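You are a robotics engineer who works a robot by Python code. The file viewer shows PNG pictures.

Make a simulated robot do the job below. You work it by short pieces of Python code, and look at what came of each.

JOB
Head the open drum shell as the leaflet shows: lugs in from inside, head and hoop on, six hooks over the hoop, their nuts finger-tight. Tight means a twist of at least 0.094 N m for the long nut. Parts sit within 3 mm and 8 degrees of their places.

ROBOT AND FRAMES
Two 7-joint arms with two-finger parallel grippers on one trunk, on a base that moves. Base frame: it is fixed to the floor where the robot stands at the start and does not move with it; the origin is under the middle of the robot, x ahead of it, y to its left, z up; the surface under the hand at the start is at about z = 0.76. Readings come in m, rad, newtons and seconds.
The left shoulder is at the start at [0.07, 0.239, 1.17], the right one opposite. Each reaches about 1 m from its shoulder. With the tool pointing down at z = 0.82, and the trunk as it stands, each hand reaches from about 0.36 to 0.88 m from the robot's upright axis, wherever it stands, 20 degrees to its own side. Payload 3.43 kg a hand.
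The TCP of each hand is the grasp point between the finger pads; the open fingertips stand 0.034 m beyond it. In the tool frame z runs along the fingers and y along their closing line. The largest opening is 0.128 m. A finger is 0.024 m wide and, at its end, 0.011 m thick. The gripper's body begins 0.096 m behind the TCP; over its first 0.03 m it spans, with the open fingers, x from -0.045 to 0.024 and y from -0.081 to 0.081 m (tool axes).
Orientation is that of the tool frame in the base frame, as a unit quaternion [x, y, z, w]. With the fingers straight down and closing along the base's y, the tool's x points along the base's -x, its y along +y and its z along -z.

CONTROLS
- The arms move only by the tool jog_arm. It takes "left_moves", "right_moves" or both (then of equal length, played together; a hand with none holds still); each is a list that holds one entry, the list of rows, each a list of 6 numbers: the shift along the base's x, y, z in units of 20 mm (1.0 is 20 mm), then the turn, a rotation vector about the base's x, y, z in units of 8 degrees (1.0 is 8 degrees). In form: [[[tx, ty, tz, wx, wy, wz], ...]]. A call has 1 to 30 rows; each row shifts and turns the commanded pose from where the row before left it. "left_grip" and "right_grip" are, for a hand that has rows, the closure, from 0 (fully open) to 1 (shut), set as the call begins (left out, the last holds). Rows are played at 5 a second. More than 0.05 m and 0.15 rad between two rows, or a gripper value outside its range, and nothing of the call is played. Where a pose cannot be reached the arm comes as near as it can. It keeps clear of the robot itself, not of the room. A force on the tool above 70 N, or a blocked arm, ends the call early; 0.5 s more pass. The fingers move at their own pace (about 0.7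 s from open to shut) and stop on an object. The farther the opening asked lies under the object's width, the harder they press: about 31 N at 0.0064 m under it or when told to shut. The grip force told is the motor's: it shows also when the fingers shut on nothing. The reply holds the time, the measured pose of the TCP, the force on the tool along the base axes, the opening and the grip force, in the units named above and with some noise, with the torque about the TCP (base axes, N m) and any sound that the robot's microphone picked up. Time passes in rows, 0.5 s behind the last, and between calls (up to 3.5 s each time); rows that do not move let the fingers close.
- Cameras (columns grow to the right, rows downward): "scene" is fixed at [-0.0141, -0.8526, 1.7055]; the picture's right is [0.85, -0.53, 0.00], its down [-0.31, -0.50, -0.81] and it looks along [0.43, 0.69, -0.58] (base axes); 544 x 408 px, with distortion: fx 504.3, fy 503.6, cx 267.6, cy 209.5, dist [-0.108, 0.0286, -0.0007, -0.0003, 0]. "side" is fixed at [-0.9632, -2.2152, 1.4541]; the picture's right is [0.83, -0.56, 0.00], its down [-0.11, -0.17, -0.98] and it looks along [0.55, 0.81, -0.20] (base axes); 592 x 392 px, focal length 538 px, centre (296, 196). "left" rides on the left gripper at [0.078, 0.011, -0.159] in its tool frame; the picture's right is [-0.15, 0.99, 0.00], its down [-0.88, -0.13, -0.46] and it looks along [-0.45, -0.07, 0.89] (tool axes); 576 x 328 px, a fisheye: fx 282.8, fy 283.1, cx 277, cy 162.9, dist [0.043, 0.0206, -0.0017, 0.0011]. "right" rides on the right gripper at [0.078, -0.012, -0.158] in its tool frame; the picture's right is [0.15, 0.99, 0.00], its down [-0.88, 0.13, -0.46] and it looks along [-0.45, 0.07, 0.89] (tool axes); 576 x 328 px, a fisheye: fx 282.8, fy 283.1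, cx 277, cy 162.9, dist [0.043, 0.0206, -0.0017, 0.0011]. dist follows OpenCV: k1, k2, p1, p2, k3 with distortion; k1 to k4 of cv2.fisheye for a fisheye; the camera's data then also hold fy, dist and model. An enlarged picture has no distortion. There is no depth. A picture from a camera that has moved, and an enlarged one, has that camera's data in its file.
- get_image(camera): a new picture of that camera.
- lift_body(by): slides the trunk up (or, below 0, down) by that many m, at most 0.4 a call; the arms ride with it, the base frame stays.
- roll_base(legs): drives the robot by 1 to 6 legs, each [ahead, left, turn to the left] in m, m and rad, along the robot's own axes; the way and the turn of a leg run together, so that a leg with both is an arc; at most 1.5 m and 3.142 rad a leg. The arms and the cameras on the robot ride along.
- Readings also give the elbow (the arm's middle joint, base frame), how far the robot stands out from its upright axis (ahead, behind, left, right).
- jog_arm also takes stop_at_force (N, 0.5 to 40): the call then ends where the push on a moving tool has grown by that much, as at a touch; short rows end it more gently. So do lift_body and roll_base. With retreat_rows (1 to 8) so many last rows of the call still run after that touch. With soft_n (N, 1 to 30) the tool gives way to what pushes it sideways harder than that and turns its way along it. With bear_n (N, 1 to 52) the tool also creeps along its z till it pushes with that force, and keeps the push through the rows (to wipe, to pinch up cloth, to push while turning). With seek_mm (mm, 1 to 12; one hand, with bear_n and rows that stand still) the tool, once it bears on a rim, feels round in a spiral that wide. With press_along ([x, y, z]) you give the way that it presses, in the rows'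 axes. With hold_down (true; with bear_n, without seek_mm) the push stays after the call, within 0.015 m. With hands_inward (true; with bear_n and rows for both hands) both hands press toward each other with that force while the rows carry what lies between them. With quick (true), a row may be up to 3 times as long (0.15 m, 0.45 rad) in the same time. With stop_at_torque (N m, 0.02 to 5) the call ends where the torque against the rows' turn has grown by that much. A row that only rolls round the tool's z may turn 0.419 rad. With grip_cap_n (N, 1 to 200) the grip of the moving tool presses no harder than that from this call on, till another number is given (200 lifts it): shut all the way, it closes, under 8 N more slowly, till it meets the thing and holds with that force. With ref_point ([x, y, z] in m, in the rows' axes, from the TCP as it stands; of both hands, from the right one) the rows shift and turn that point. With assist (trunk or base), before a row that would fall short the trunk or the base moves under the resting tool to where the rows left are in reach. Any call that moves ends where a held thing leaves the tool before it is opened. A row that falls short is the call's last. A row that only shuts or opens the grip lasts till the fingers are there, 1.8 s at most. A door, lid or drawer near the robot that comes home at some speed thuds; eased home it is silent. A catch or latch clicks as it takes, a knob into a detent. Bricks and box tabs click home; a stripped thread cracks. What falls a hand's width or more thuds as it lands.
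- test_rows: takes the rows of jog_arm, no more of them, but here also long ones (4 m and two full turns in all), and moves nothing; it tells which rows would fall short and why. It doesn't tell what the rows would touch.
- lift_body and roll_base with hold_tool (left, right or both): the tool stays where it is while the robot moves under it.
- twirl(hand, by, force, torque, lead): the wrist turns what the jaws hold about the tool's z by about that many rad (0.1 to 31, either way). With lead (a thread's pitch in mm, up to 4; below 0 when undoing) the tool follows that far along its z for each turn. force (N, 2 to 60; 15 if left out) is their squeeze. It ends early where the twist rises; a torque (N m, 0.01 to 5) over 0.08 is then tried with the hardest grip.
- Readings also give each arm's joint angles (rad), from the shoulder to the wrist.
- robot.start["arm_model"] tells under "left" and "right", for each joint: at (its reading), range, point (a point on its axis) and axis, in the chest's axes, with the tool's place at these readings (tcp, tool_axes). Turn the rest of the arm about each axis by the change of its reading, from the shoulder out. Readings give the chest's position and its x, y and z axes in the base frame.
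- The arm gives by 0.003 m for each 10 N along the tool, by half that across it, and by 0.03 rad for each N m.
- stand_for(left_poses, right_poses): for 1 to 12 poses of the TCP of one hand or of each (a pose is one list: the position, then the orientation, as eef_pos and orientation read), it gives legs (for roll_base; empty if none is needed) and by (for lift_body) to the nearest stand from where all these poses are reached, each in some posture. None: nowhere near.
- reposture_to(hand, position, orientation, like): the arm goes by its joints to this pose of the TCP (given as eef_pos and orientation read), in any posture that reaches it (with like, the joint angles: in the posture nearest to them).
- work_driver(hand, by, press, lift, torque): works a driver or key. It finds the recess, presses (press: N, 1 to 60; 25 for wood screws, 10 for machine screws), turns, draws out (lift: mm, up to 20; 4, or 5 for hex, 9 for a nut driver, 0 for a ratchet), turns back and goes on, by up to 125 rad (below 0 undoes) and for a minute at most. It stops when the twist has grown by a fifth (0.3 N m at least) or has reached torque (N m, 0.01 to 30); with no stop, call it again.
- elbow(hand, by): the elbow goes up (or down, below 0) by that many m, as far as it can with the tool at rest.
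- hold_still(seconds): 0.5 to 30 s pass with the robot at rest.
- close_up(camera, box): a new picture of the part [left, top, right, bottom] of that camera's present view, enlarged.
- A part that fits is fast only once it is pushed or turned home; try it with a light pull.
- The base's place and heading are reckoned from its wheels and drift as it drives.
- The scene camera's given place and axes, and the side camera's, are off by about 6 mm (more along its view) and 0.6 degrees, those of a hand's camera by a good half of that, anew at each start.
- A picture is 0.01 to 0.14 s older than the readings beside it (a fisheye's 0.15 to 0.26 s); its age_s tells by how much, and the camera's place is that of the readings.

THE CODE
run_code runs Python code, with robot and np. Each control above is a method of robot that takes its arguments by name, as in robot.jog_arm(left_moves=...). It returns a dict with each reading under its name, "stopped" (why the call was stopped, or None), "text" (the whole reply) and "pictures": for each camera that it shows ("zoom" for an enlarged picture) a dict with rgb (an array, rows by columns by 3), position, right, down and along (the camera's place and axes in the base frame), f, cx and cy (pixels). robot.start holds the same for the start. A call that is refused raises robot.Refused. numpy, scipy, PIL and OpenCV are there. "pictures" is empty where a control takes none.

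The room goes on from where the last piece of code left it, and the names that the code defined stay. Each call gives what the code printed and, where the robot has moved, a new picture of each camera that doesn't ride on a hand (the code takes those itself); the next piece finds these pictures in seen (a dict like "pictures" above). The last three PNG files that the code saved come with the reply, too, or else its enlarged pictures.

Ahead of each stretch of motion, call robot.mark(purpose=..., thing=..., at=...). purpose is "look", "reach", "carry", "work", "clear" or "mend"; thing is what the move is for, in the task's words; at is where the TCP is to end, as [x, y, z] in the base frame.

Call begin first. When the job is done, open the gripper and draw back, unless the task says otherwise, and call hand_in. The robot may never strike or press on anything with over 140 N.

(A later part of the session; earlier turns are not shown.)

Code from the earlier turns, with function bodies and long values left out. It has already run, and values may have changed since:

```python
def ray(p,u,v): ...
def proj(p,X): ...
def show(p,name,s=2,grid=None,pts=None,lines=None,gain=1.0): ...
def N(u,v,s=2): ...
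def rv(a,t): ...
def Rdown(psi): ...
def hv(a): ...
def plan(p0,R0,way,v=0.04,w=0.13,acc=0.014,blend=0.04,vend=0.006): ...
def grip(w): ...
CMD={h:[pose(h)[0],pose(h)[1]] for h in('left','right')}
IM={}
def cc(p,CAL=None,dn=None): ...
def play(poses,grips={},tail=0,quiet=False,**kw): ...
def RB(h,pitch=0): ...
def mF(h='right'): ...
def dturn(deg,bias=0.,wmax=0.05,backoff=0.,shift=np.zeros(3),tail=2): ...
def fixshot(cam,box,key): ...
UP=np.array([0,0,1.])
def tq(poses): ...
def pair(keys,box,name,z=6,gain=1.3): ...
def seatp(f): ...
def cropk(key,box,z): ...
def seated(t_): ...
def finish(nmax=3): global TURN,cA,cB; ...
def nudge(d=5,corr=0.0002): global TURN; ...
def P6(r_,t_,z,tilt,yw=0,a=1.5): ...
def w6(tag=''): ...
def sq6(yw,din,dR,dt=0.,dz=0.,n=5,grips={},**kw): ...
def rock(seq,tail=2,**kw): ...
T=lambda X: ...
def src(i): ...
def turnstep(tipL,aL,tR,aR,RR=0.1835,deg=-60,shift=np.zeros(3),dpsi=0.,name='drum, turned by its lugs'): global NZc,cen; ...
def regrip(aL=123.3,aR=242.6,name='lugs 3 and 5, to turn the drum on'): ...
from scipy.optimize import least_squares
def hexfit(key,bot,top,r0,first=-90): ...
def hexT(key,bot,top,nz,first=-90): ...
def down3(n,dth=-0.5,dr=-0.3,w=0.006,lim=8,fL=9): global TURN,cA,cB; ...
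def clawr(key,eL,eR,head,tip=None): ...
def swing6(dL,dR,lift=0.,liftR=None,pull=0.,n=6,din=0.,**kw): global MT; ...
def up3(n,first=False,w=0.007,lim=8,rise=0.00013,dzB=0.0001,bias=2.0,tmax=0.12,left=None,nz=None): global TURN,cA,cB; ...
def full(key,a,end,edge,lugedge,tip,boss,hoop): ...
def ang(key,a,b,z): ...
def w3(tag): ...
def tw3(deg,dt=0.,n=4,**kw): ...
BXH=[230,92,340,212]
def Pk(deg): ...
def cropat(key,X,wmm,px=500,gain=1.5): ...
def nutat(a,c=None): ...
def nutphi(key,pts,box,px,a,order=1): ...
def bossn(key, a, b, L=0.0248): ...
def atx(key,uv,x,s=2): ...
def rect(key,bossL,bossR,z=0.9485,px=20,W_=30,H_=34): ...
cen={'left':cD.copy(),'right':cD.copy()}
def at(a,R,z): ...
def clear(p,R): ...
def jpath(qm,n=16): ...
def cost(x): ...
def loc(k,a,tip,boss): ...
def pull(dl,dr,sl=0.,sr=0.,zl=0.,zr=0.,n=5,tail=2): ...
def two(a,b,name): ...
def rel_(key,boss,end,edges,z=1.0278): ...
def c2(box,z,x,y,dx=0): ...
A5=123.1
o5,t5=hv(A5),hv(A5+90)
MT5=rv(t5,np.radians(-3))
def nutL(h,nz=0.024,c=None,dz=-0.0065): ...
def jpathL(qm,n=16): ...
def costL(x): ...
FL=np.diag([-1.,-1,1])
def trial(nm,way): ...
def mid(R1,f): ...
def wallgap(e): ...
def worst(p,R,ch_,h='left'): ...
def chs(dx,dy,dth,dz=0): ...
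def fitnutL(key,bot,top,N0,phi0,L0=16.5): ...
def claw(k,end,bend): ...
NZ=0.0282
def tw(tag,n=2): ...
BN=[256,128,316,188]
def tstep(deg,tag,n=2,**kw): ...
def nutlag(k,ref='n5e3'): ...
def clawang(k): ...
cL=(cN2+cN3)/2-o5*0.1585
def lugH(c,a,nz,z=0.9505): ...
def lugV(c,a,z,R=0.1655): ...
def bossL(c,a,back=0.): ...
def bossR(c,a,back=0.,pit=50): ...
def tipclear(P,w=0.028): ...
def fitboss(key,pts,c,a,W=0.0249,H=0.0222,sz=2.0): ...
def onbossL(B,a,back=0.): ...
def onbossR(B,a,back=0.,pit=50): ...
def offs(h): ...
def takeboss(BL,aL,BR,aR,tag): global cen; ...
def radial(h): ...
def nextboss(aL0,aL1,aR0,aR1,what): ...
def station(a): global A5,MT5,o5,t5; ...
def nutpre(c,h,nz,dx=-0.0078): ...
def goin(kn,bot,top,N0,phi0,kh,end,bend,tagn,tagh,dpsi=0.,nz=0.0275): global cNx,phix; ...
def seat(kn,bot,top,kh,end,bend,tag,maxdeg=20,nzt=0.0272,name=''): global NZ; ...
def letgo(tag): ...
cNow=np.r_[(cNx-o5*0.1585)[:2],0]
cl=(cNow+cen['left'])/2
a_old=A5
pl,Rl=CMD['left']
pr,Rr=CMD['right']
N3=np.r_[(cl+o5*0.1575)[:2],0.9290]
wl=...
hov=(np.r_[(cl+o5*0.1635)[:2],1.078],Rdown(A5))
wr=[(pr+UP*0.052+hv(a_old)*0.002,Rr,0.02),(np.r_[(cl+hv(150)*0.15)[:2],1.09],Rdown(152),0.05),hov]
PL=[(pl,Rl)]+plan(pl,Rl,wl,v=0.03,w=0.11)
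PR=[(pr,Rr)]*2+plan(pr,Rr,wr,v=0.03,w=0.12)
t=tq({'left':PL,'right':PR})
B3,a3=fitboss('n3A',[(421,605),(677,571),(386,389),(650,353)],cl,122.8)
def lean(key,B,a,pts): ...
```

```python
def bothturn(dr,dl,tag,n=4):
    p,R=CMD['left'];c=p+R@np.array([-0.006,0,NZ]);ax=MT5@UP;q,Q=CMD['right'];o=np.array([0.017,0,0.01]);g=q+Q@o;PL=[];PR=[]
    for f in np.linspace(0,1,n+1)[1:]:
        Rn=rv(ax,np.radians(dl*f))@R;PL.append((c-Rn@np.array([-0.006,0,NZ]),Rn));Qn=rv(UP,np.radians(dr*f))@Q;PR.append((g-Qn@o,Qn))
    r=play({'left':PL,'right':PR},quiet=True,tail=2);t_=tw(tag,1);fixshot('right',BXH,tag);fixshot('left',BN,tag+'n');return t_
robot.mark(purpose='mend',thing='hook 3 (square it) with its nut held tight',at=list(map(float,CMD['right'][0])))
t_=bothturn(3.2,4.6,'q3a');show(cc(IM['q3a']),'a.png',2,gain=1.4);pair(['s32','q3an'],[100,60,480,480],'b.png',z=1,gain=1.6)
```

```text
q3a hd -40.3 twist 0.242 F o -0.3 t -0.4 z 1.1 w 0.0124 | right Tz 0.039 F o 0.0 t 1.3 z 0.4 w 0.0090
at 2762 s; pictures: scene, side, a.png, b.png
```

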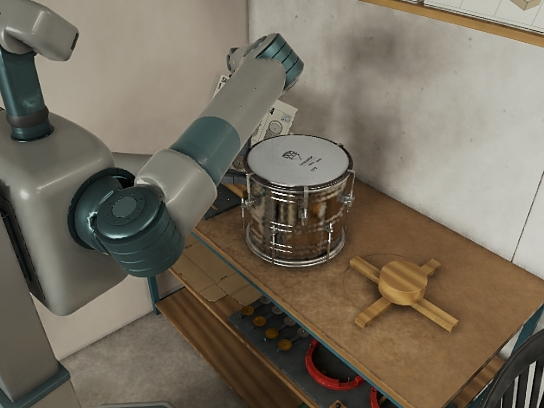

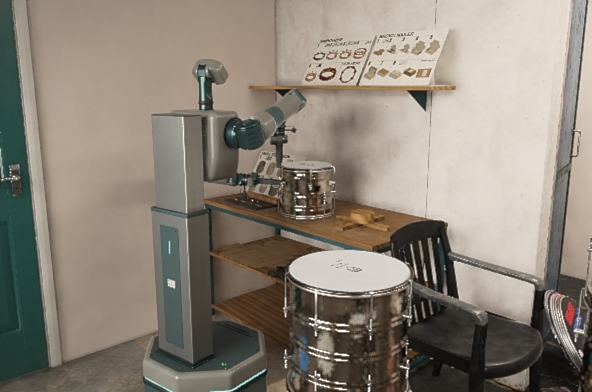

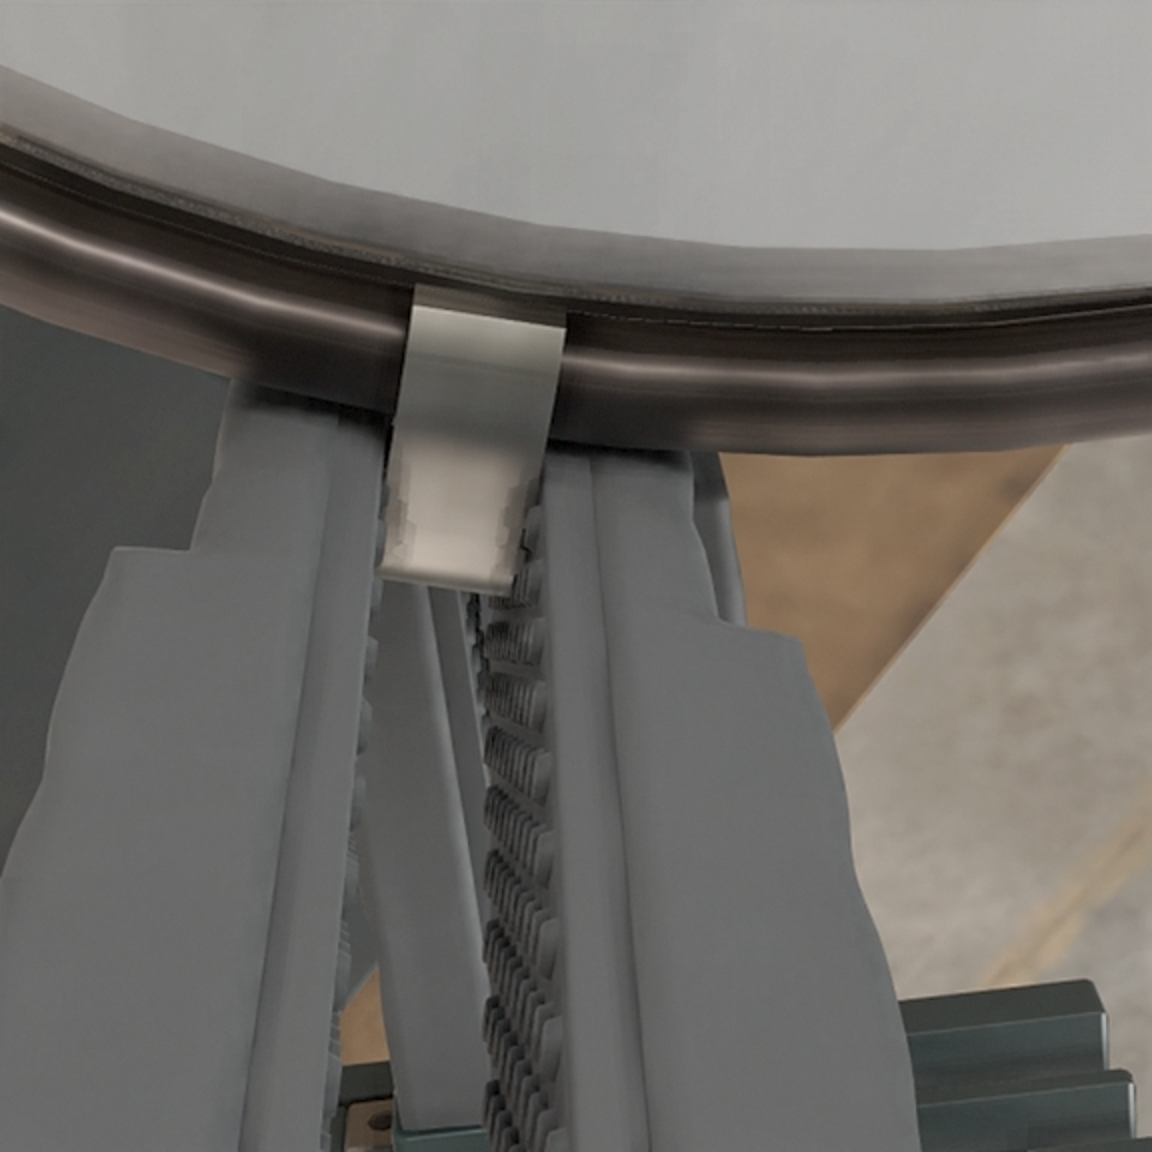

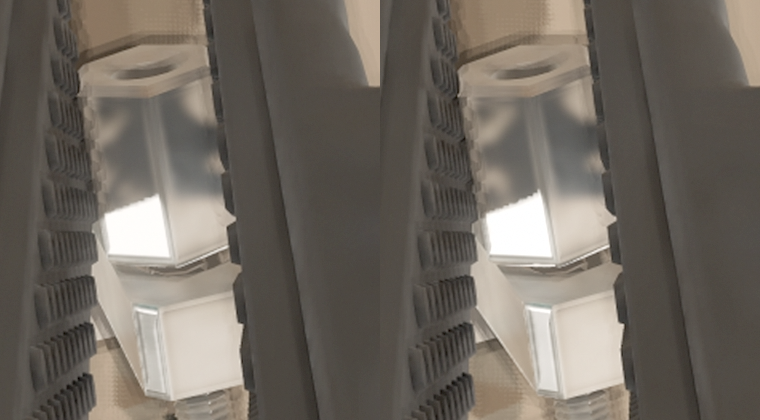

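```python
claw('q3a',((413,306),(565,328)),((379,577),(512,595)))
t_=bothturn(0.6,2.6,'q3b',n=3);show(cc(IM['q3b']),'a.png',2,gain=1.4);pair(['q3an','q3bn'],[100,60,480,480],'b.png',z=1,gain=1.6)
```

```text
q3a end w 10.0 tool [22.8  0.3  8.2] normal 123.2
q3a bend w 9.1 tool [3.7 0.1 7.5] normal 123.3
   axis 123.1 psi 123.7
q3b hd -37.7 twist 0.312 F o -0.2 t -1.3 z 0.8 w 0.0122 | right Tz 0.117 F o -0.7 t 2.5 z 0.2 w 0.0090
at 2764 s; pictures: scene, side, a.png, b.png
```

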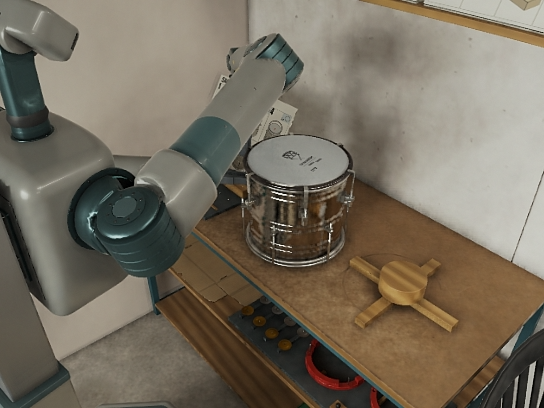

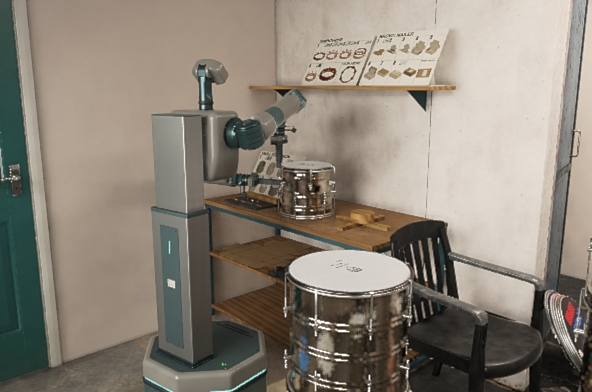

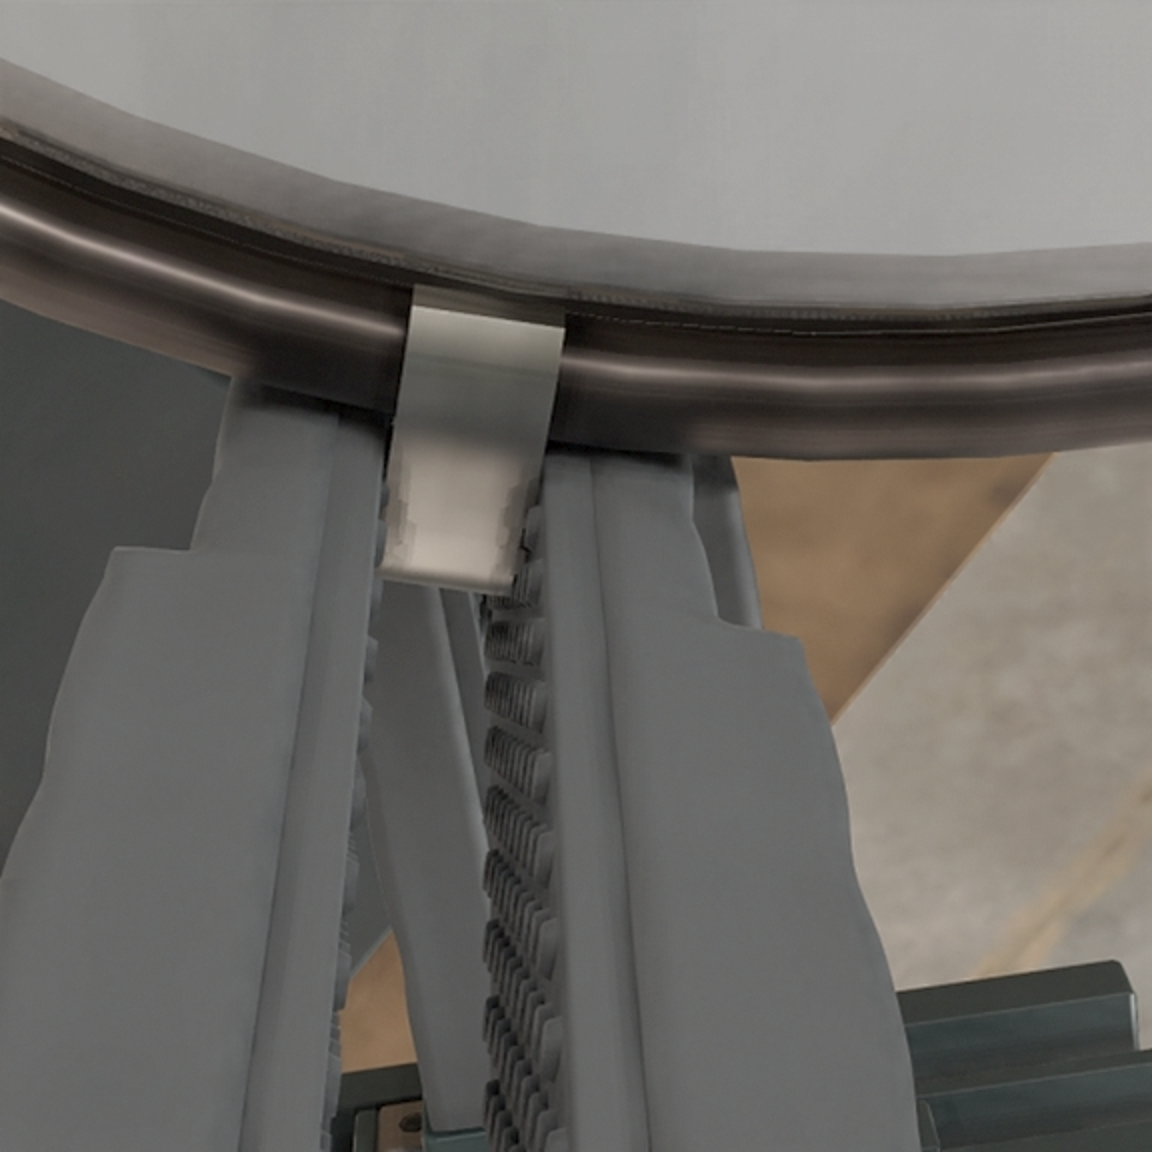

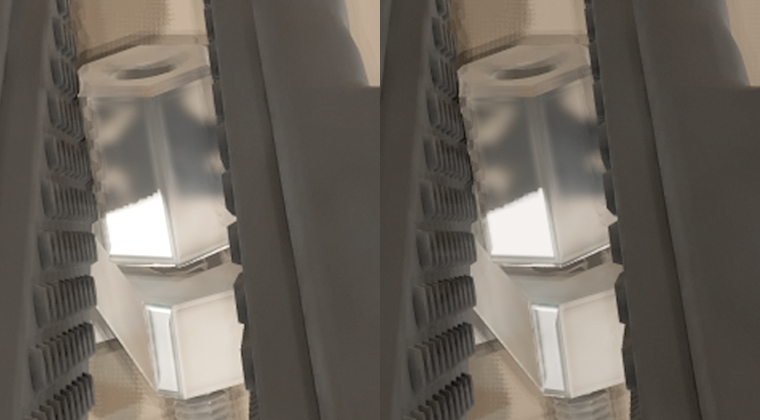

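```python
def standout(key,boss,lug,c,a):
    cam=cc(IM[key]);B0=np.r_[(c+hv(a)*0.1425)[:2],0.953];s_=np.sign(np.array(cam['right'])@hv(a+90));W,H=0.0249,0.0222
    def P(q):
        t=hv(a+q[3]+90)*s_;o=hv(a+q[3]);B=B0+q[:3]*1e-3;L=B+o*q[4]*1e-3+t*q[5]*1e-3-UP*0.0049
        return np.array([B-t*W/2,B+t*W/2,B-t*W/2-UP*H,B+t*W/2-UP*H,L-t*0.005,L+t*0.005,L-t*0.005-UP*q[6]*1e-3,L+t*0.005-UP*q[6]*1e-3])
    s=least_squares(lambda q:np.r_[(((proj(cam,P(q))+.5)*2-.5)-np.array(boss+lug)).ravel()/2,q[0]/4,q[1]/4,q[2]/2,q[3]/1],[0,0,0,0,25,0,10.5]);print(key,'stands out %.1f side %.1f height %.1f cost %.1f'%(*s.x[4:],s.cost))
standout('b5a',[(408,425),(686,387),(370,186),(660,146)],[(474,481),(603,465),(457,369),(584,351)],cL,123.3)
standout('b4a',[(408,406),(680,367),(368,170),(652,130)],[(496,455),(617,436),(480,345),(600,326)],cl,123.3)
standout('n3A',[(421,605),(677,571),(386,389),(650,353)],[(497,658),(612,641),(481,558),(596,540)],cl,123.1)
pair(['b5a'],[180,50,360,260],'a.png',z=5,gain=1.4);pair(['b4a'],[170,40,350,250],'b.png',z=5,gain=1.4);pair(['n3A'],[180,150,360,350],'c.png',z=5,gain=1.4)
```

```text
b5a stands out 27.3 side -0.6 height 9.5 cost 3.2
b4a stands out 26.7 side 1.1 height 9.5 cost 2.6
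n3A stands out 26.4 side 0.7 height 9.5 cost 1.5
at 2764 s; pictures: a.png, b.png, c.png
```

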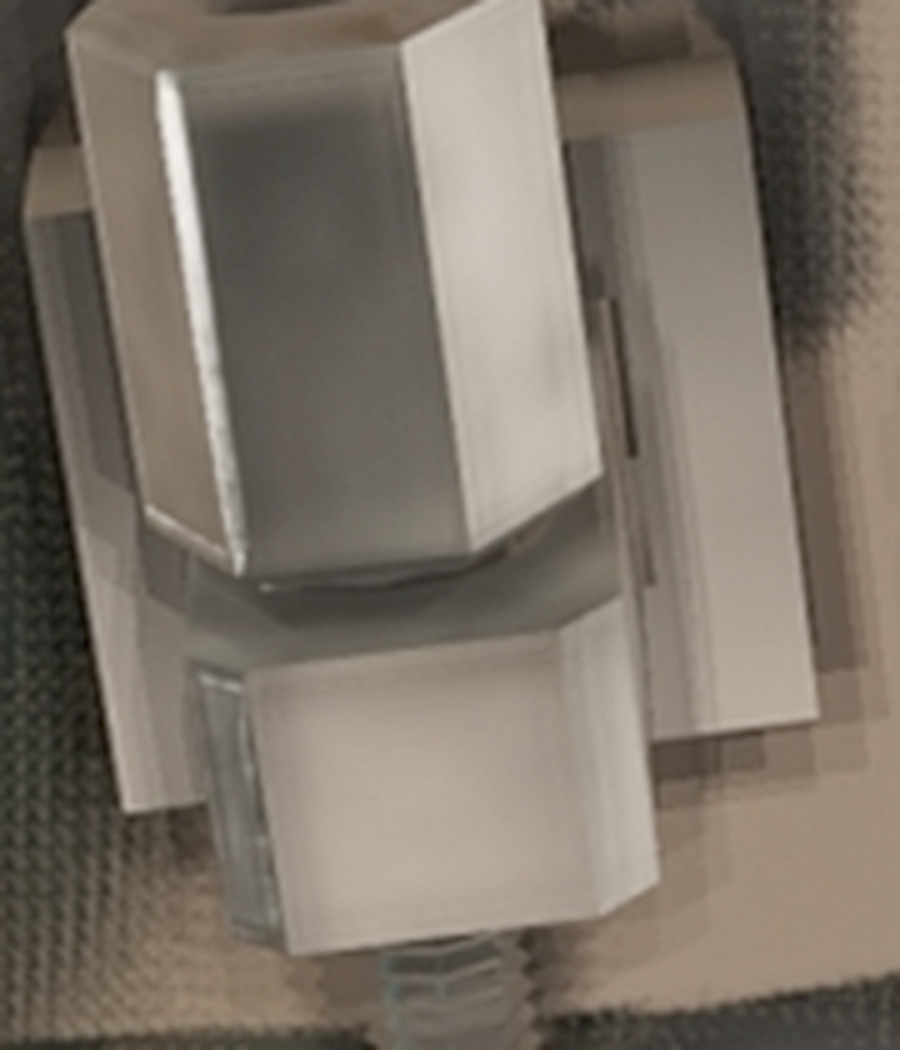

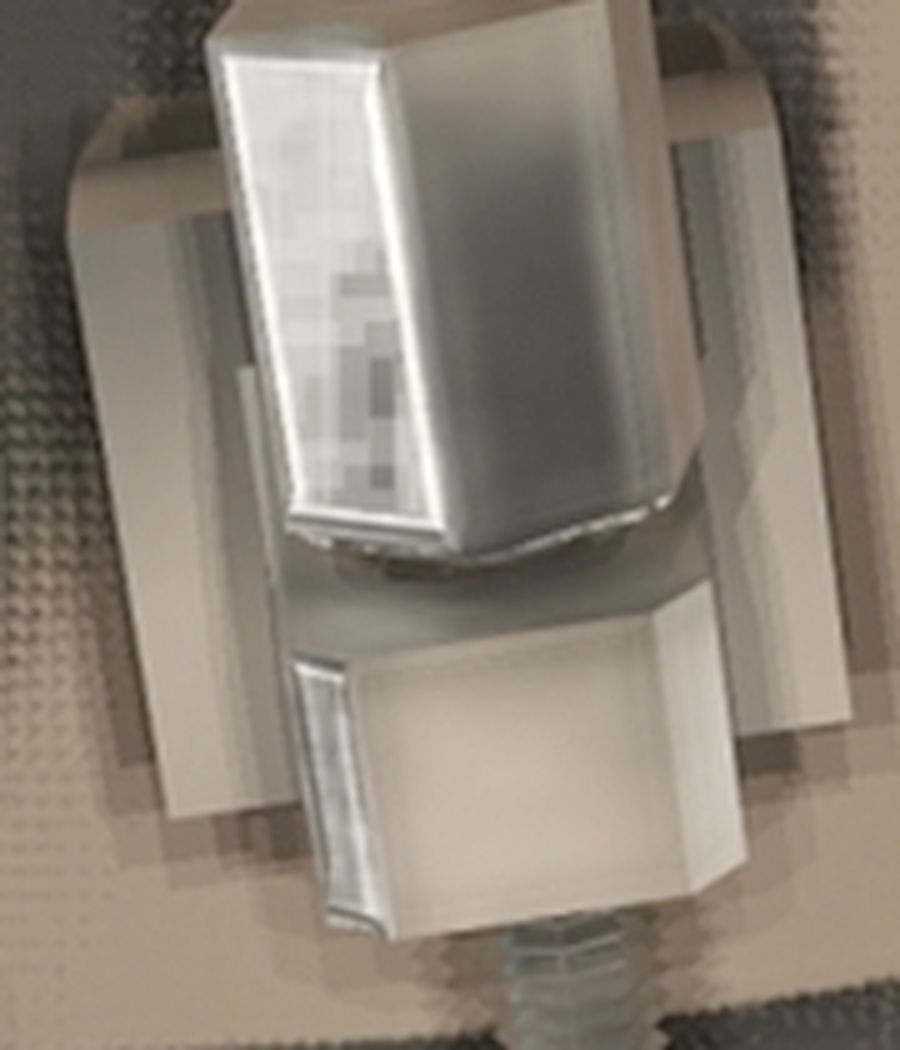

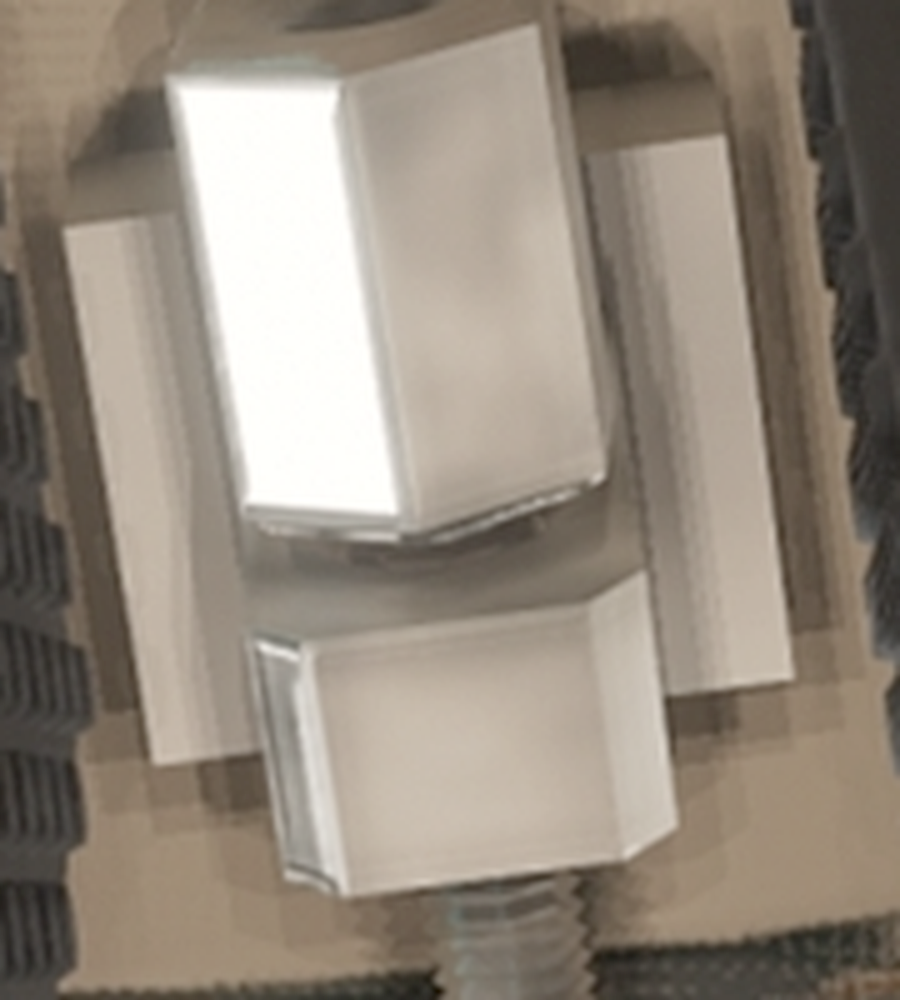

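```python
letgo('n3z')
c3=np.r_[(B3-hv(a3)*0.1425)[:2],0];print(c3,cen)
cl=cen['left'];cr=cen['right'];pl,Rl=CMD['left'];pr,Rr=CMD['right']
wl=[(np.r_[(cl+hv(a)*0.228)[:2],z],RB(h_)@FL,0.05) for a,h_,z in((142,-27,0.93),(163,-12,0.938))]+[bossL(cl,182.8,0.056)+(0.012,),bossL(cl,182.8,0.040)]
wr=[(pr+UP*0.054+o5*0.002,Rr,0.02),(np.r_[(cr+hv(200)*0.05)[:2],1.10],Rdown(200),0.08),(np.r_[(cr+hv(292)*0.15)[:2],1.10],Rdown(285),0.05),(np.r_[(cr+hv(300)*0.225)[:2],1.065],RB(120,64),0.03),bossR(cr,302.8,0.072)+(0.015,),bossR(cr,302.8,0.042)]
PL=[(pl,Rl)]+plan(pl,Rl,wl,v=0.025,w=0.08);PR=[(pr,Rr)]*2+plan(pr,Rr,wr,v=0.045,w=0.15)
cR=cl;t=tq({'left':PL,'right':PR[:30]});print(len(PL),len(PR),t,'L',min(tipclear([x],0.028) for x in PL[:-2]),'R',[round(float(tipclear([x])),3) for x in PR])
if t.startswith('every') and tipclear(PL[:-2],0.028)>0.012 and tipclear(PR[5:-3])>0.010:
    robot.mark(purpose='mend',thing='sockets 4 and 6, to turn the drum back',at=list(map(float,bossL(cl,182.8)[0])))
    r=play({'left':PL,'right':PR},{'left':grip(0.034),'right':grip(0.034)},tail=2);print(r['left_elbow'],r['right_elbow'],r['right_joint angles'])
    fixshot('left',BXH,'c4a');fixshot('right',BXH,'c6a')
    show(cc(IM['c4a']),'a.png',2,gain=1.6);show(cc(IM['c6a']),'b.png',2,gain=1.4)
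show(cc(IM['n3z']),'c.png',2,gain=1.6)
```

```text
None [0.5 0.3 0.1]
[0.6831 0.123  0.    ] {'left': array([0.6829, 0.1244, 0.    ]), 'right': array([0.6798, 0.1283, 0.    ])}
12 31 every row is in reach L 0.01259137584769432 R [0.0, 0.0, 0.0, 0.012, 0.025, 0.026, 0.027, 0.029, 0.03, 0.031, 0.032, 0.033, 0.034, 0.035, 0.035, 0.035, 0.035, 0.035, 0.035, 0.035, 0.035, 0.035, 0.034, 0.028, 0.022, 0.024, 0.032, 0.026, 0.018, 0.007, 0.0]
l t 2773.7 p [0.4716 0.1137 0.9427] psi -43.5 F [0.44, 0.0, -0.18] T [0.0, 0.0, -0.01] w 0.0345 0.0 err [-1.6 -0.5  0.2] [0.3 0.3 0.1] rows 33
r t 2773.7 p [ 0.7844 -0.0373  0.9953] psi -56.5 F [0.18, 0.26, -0.21] T [-0.01, 0.01, 0.0] w 0.0341 0.1 err [-0.3 -2.8  1.1] [ 0.3 -0.3  0.4] rows 33
  >> stops so far: 3
[-0.0468, 0.2473, 0.8204] [0.5552, -0.3049, 1.2105] [1.468, 0.508, -1.545, 0.714, -0.916, 1.532, -1.672]
at 2774 s; pictures: scene, side, a.png, b.png, c.png
```

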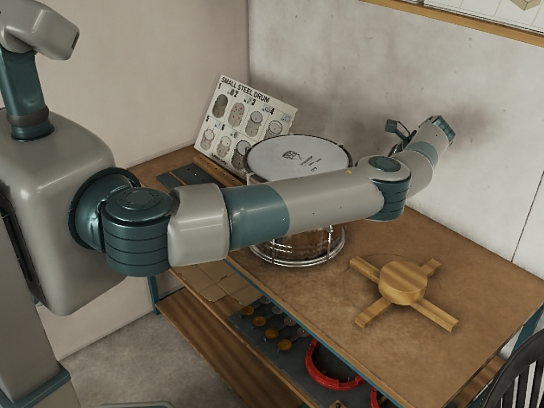

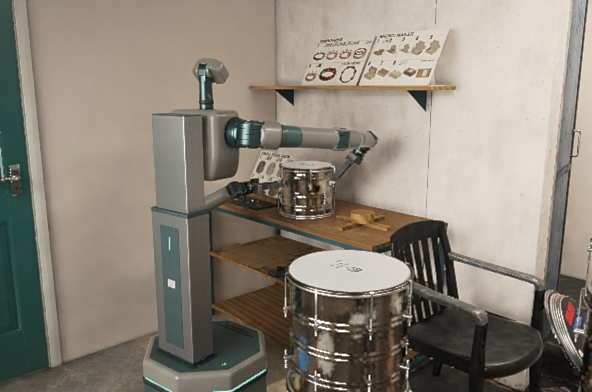

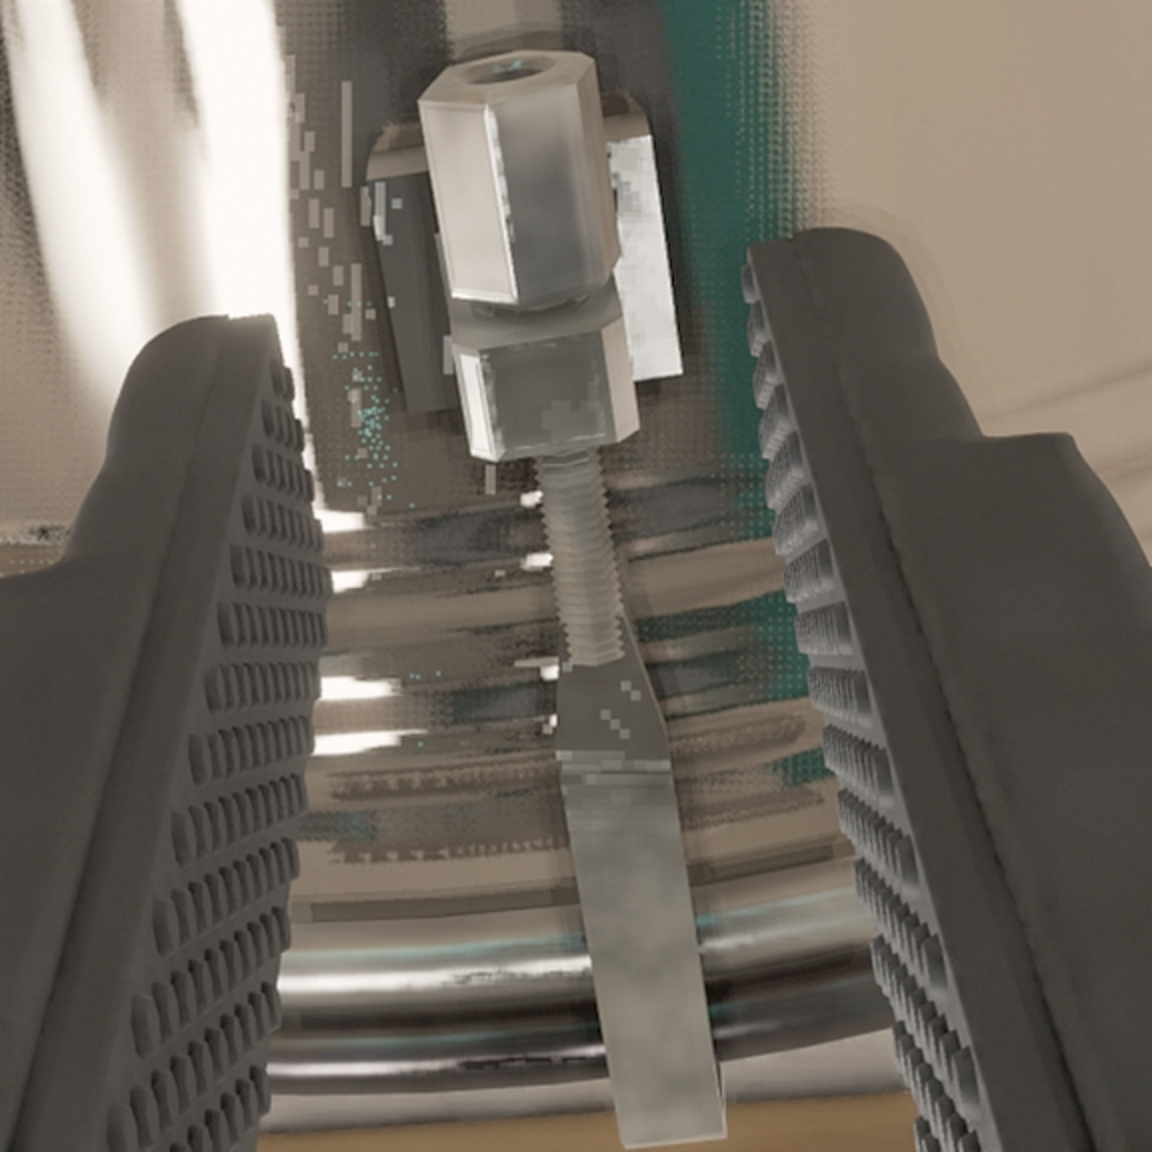

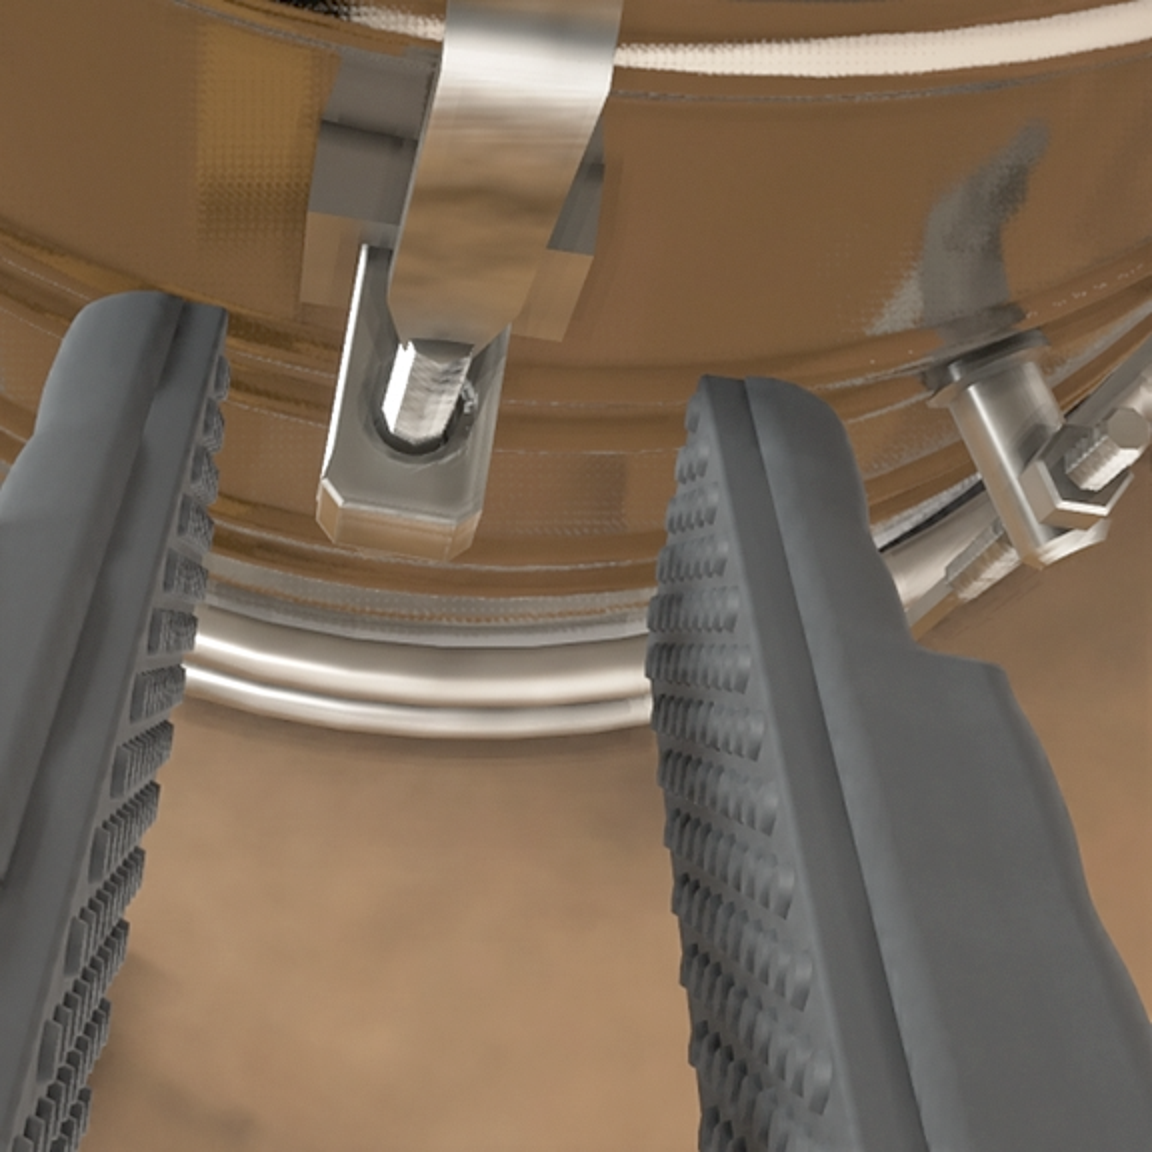

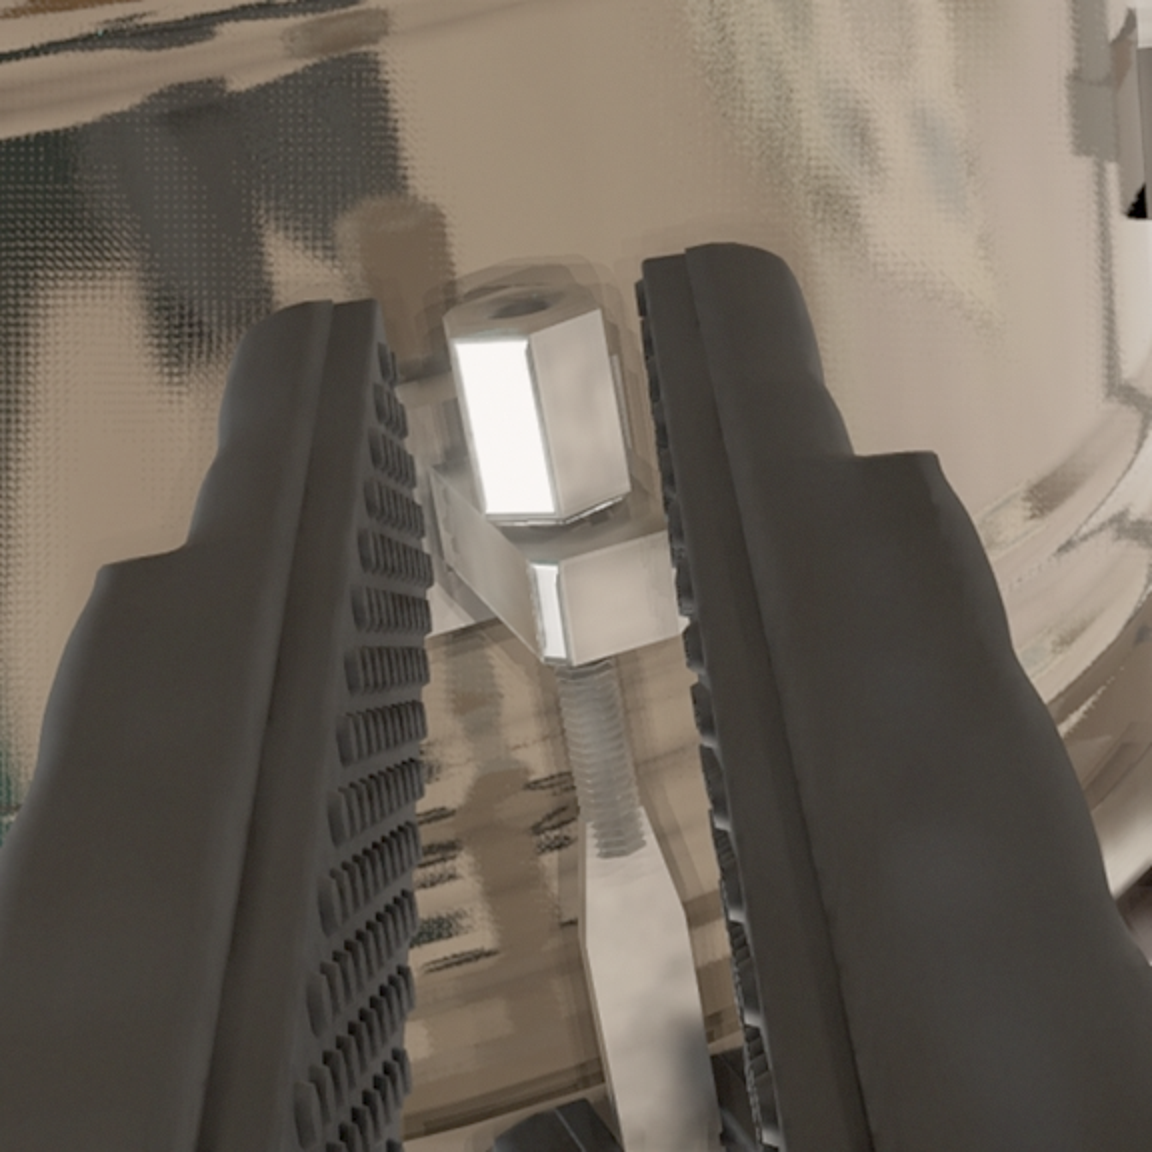

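```python
station(122.8);fitnutL('n3z',[(449,337),(531,333),(602,307)],[(485,519),(561,517),(630,490)],cNx,139)
station(182.8)
BL,aL=fitboss('c4a',[(406,413),(682,373),(366,181),(651,135)],cl,182.8)
BR,aR=fitboss('c6a',[(306,212),(593,255),(300,301),(562,341)],cr,302.8)
c_,x_=fitnutL('c4a',[(419,102),(491,104),(577,85)],[(452,298),(517,304),(601,286)],BL+hv(aL)*0.016-UP*0.024,195);print('nut 4 corner rel %.1f'%(x_[3]-aL))
ok=takeboss(BL,aL,BR,aR,'c1');print(ok)
if ok:
    robot.mark(purpose='mend',thing='drum, turned back by its sockets',at=list(map(float,bossL(cen['left'],123)[0])))
    r=dturn(-60,bias=-0.0004,wmax=0.05,backoff=0.6);print(r['clock'],r['left_elbow'],r['right_elbow'])
    if not r['stopped'] and all(0.023<r[h+'_gripper_width']<0.026 for h in cen):
        r=nextboss(122.9,182.9,242.9,302.9,'sockets 5 and 1, to turn the drum back')
        if r:
            fixshot('left',BXH,'c5a');fixshot('right',BXH,'c1a')
            show(cc(IM['c5a']),'a.png',2,gain=1.6);show(cc(IM['c1a']),'b.png',2,gain=1.4)
```

```text
n3z d [-1.2 -0.2  0.3] corner az 136.6 tilt 3.2 roll 1.3 len 16.6 cost 5.0 tool [-6.  -0.2 54.7] hand heading -37.1
c4a out 1.8 tan 0.5 z 1.0 az 182.5 cost 3.2
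c6a out 3.0 tan -3.5 z 0.2 az 302.6 cost 1.6
c4a d [ 2.5  1.1 -0.1] corner az 192.0 tilt 3.0 roll -0.8 len 16.8 cost 7.9 tool [13.5  1.1 54.1] hand heading 2.9
nut 4 corner rel 9.5
in: None [-0.6, 0.2, 0.3] [0.6, -1.0, -0.5]
left ang 182.1 F out 0.7 ccw -1.5 z 0.6 T [-0.11, -0.27, 0.14] w 0.025 
right ang 302.5 F out 4.4 ccw 1.3 z 0.2 T [-0.15, 0.16, 0.07] w 0.0246 
True
left ang 122.7 F out 1.2 ccw 2.7 z 0.3 T [-0.07, 0.25, -0.43] w 0.025 
right ang 243.1 F out -0.7 ccw 0.3 z -0.0 T [-0.04, 0.27, -0.16] w 0.0246 
2783.7 [0.1444, 0.5437, 1.0485] [0.4877, -0.4867, 1.2251]
16 17 every row is in reach
l t 2788.5 p [0.4702 0.1125 0.9434] psi -77.2 F [-0.04, -0.22, 0.03] T [0.04, -0.03, 0.03] w 0.0337 0.1 err [-2.7  0.9  0.9] [0.4 0.1 0.1] rows 19
r t 2788.5 p [ 0.7838 -0.0392  0.9955] psi -56.5 F [0.1, 0.08, -0.15] T [-0.02, 0.0, -0.02] w 0.034 0.1 err [-1.  -3.3  1.3] [ 0.5 -0.5  0. ] rows 19
  >> stops so far: 3
[-0.0693, 0.1868, 0.8205] gap 0.492
at 2789 s; pictures: scene, side, a.png, b.png
```

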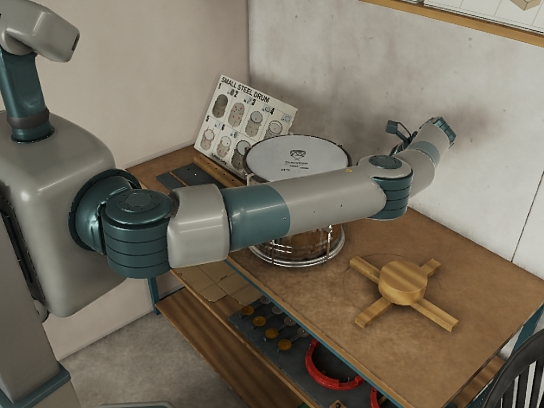

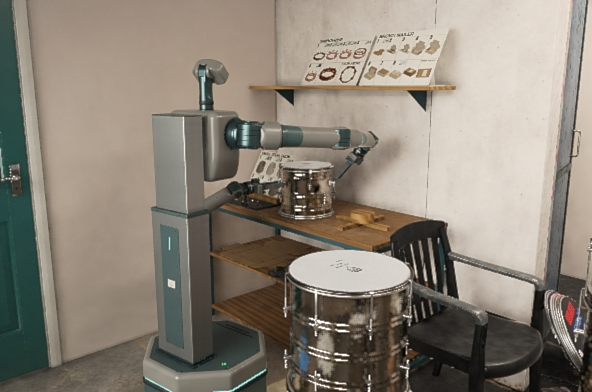

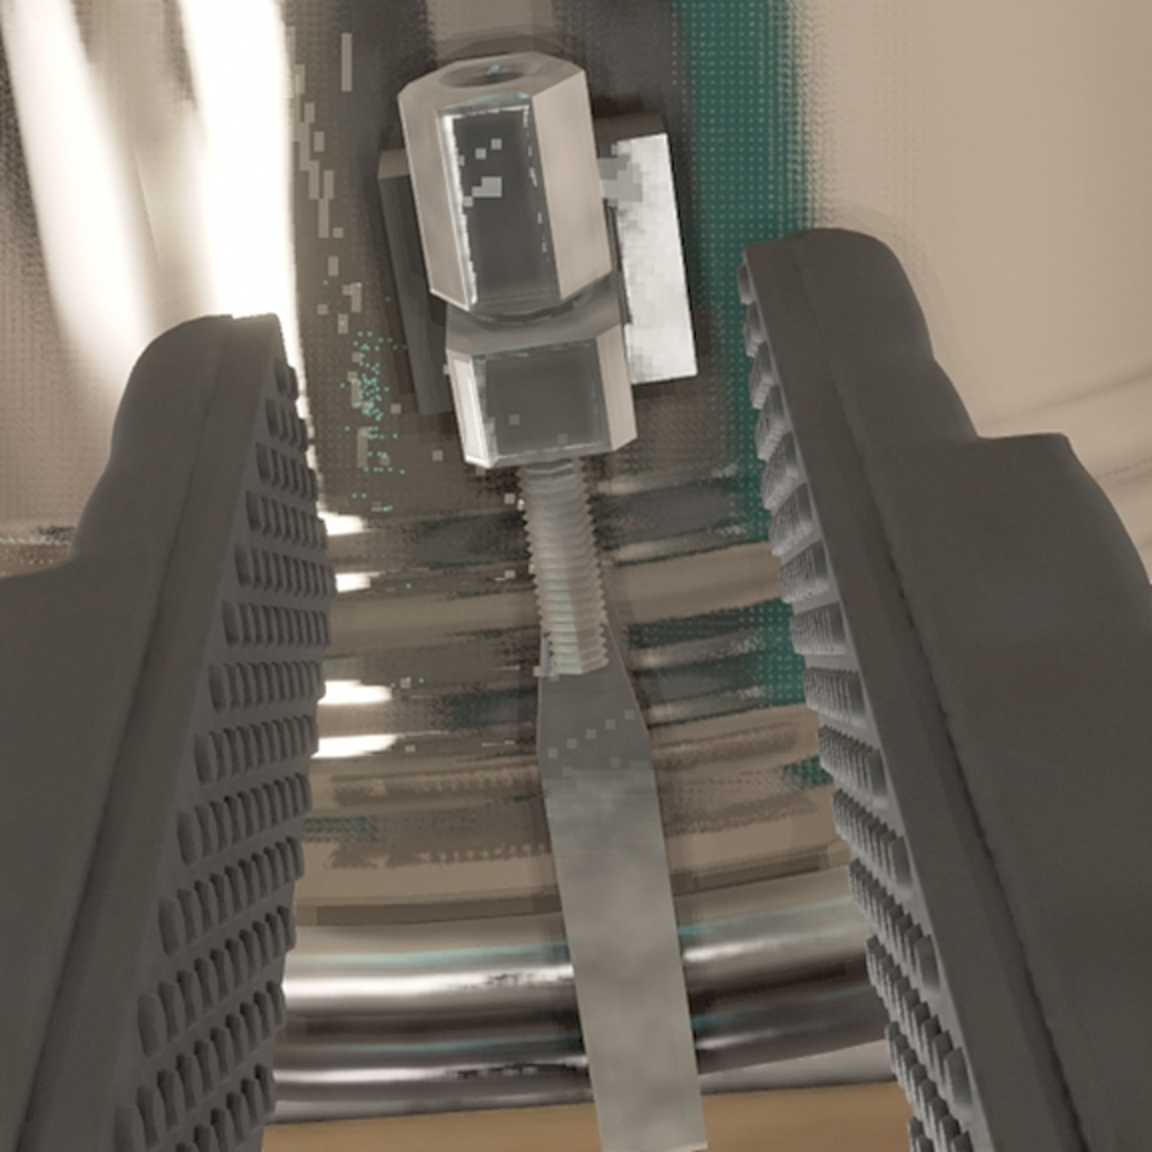

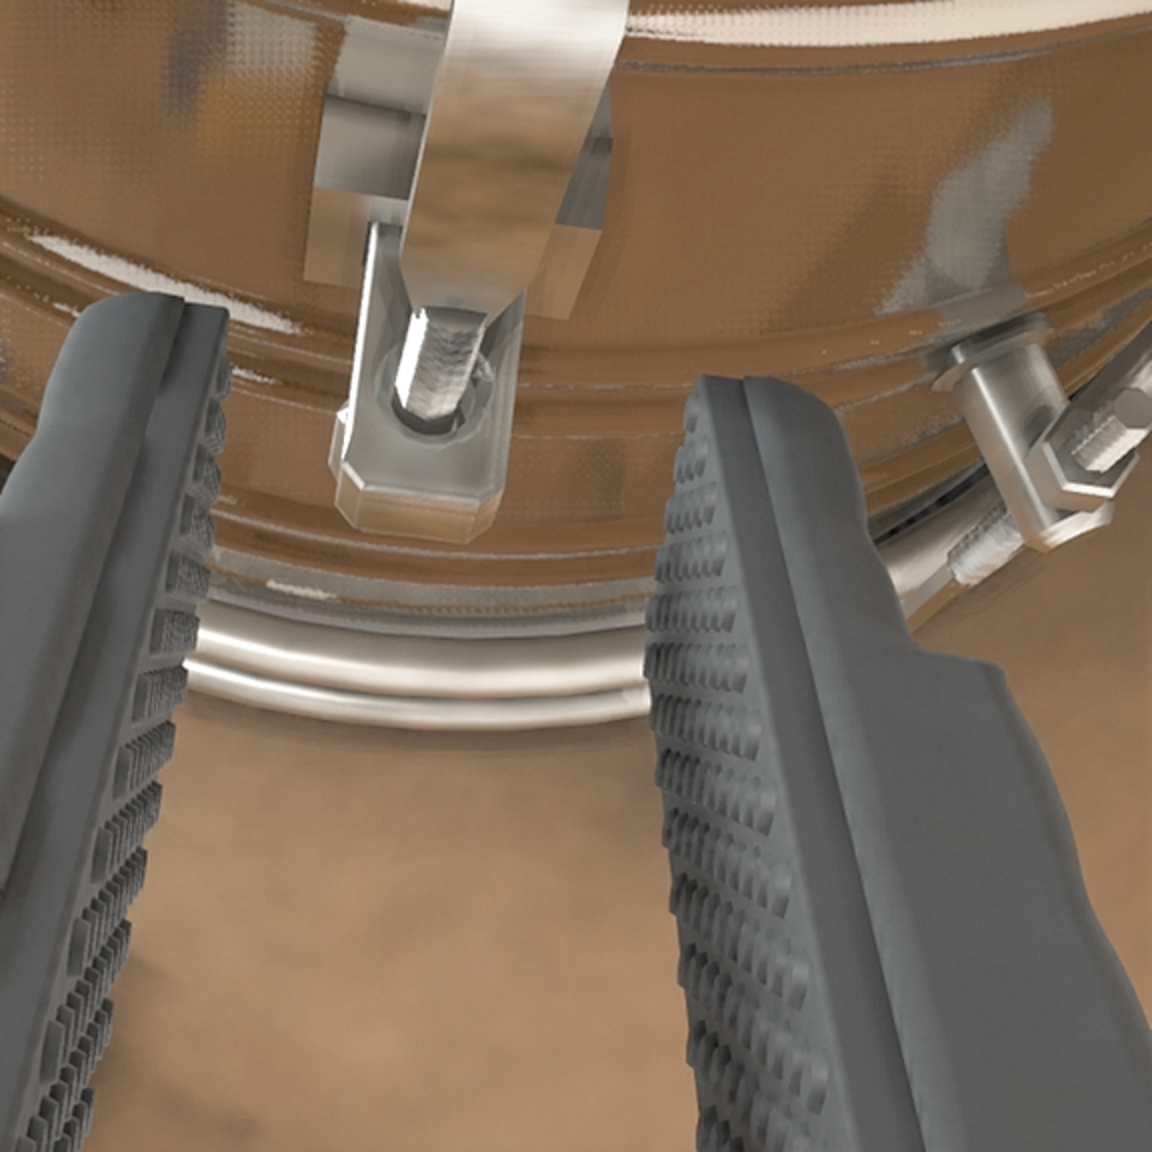

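```python
station(182.8)
BL,aL=fitboss('c5a',[(420,416),(696,374),(378,178),(666,133)],cen['left'],182.9)
BR,aR=fitboss('c1a',[(312,187),(602,230),(304,279),(569,319)],cen['right'],302.9)
c_,x_=fitnutL('c5a',[(438,105),(533,94),(586,66)],[(470,310),(560,304),(611,270)],BL+hv(aL)*0.016-UP*0.024,160);print('nut 5 corner rel %.1f (was %.1f)'%(x_[3]-aL,100.3-123.6))
pair(['b5a','c5a'],[180,20,330,200],'a.png',z=5,gain=1.5);pair(['b4a','c4a'],[190,10,340,190],'b.png',z=5,gain=1.5)
ok=takeboss(BL,aL,BR,aR,'c2');print(ok)
if ok:
    robot.mark(purpose='mend',thing='drum, turned back by its sockets',at=list(map(float,bossL(cen['left'],123)[0])))
    r=dturn(-60,bias=-0.0004,wmax=0.05,backoff=0.6);print(r['clock'],r['left_elbow'],r['right_elbow'],r['left_joint angles'],r['right_joint angles'])
    fixshot('left',BXH,'c3L');fixshot('right',BXH,'c3R')
    pair(['b1L','c3L'],[130,60,420,420],'c.png',z=2,gain=1.5)
```

```text
c5a out 1.9 tan -2.3 z 0.8 az 182.4 cost 0.8
c1a out 2.1 tan -3.5 z 1.0 az 302.8 cost 2.6
c5a d [ 1.5 -0.9 -0.6] corner az 160.1 tilt 3.7 roll -1.0 len 17.2 cost 2.5 tool [14.7  0.4 50.5] hand heading 3.1
nut 5 corner rel -22.3 (was -23.3)
in: None [0.5, -1.4, -0.6] [-0.3, 0.8, 0.7]
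left ang 182.3 F out 1.8 ccw -0.6 z -0.0 T [-0.18, 0.13, -0.17] w 0.0251 
right ang 302.9 F out 1.2 ccw 0.8 z 0.5 T [-0.07, 0.01, -0.03] w 0.0248 
True
left ang 122.9 F out 1.0 ccw 2.4 z 0.4 T [-0.14, 0.04, -0.12] w 0.0251 
right ang 243.5 F out -1.8 ccw 1.8 z -0.3 T [0.13, 0.25, -0.09] w 0.0248 
2797.6 [0.1526, 0.5471, 1.0646] [0.492, -0.4822, 1.2428] [0.965, 0.78, -1.415, 1.443, 0.021, 0.691, 1.044] [1.6, 0.948, -1.922, 2.169, -2.22, 0.702, 0.733]
at 2798 s; pictures: scene, side, a.png, b.png, c.png
```

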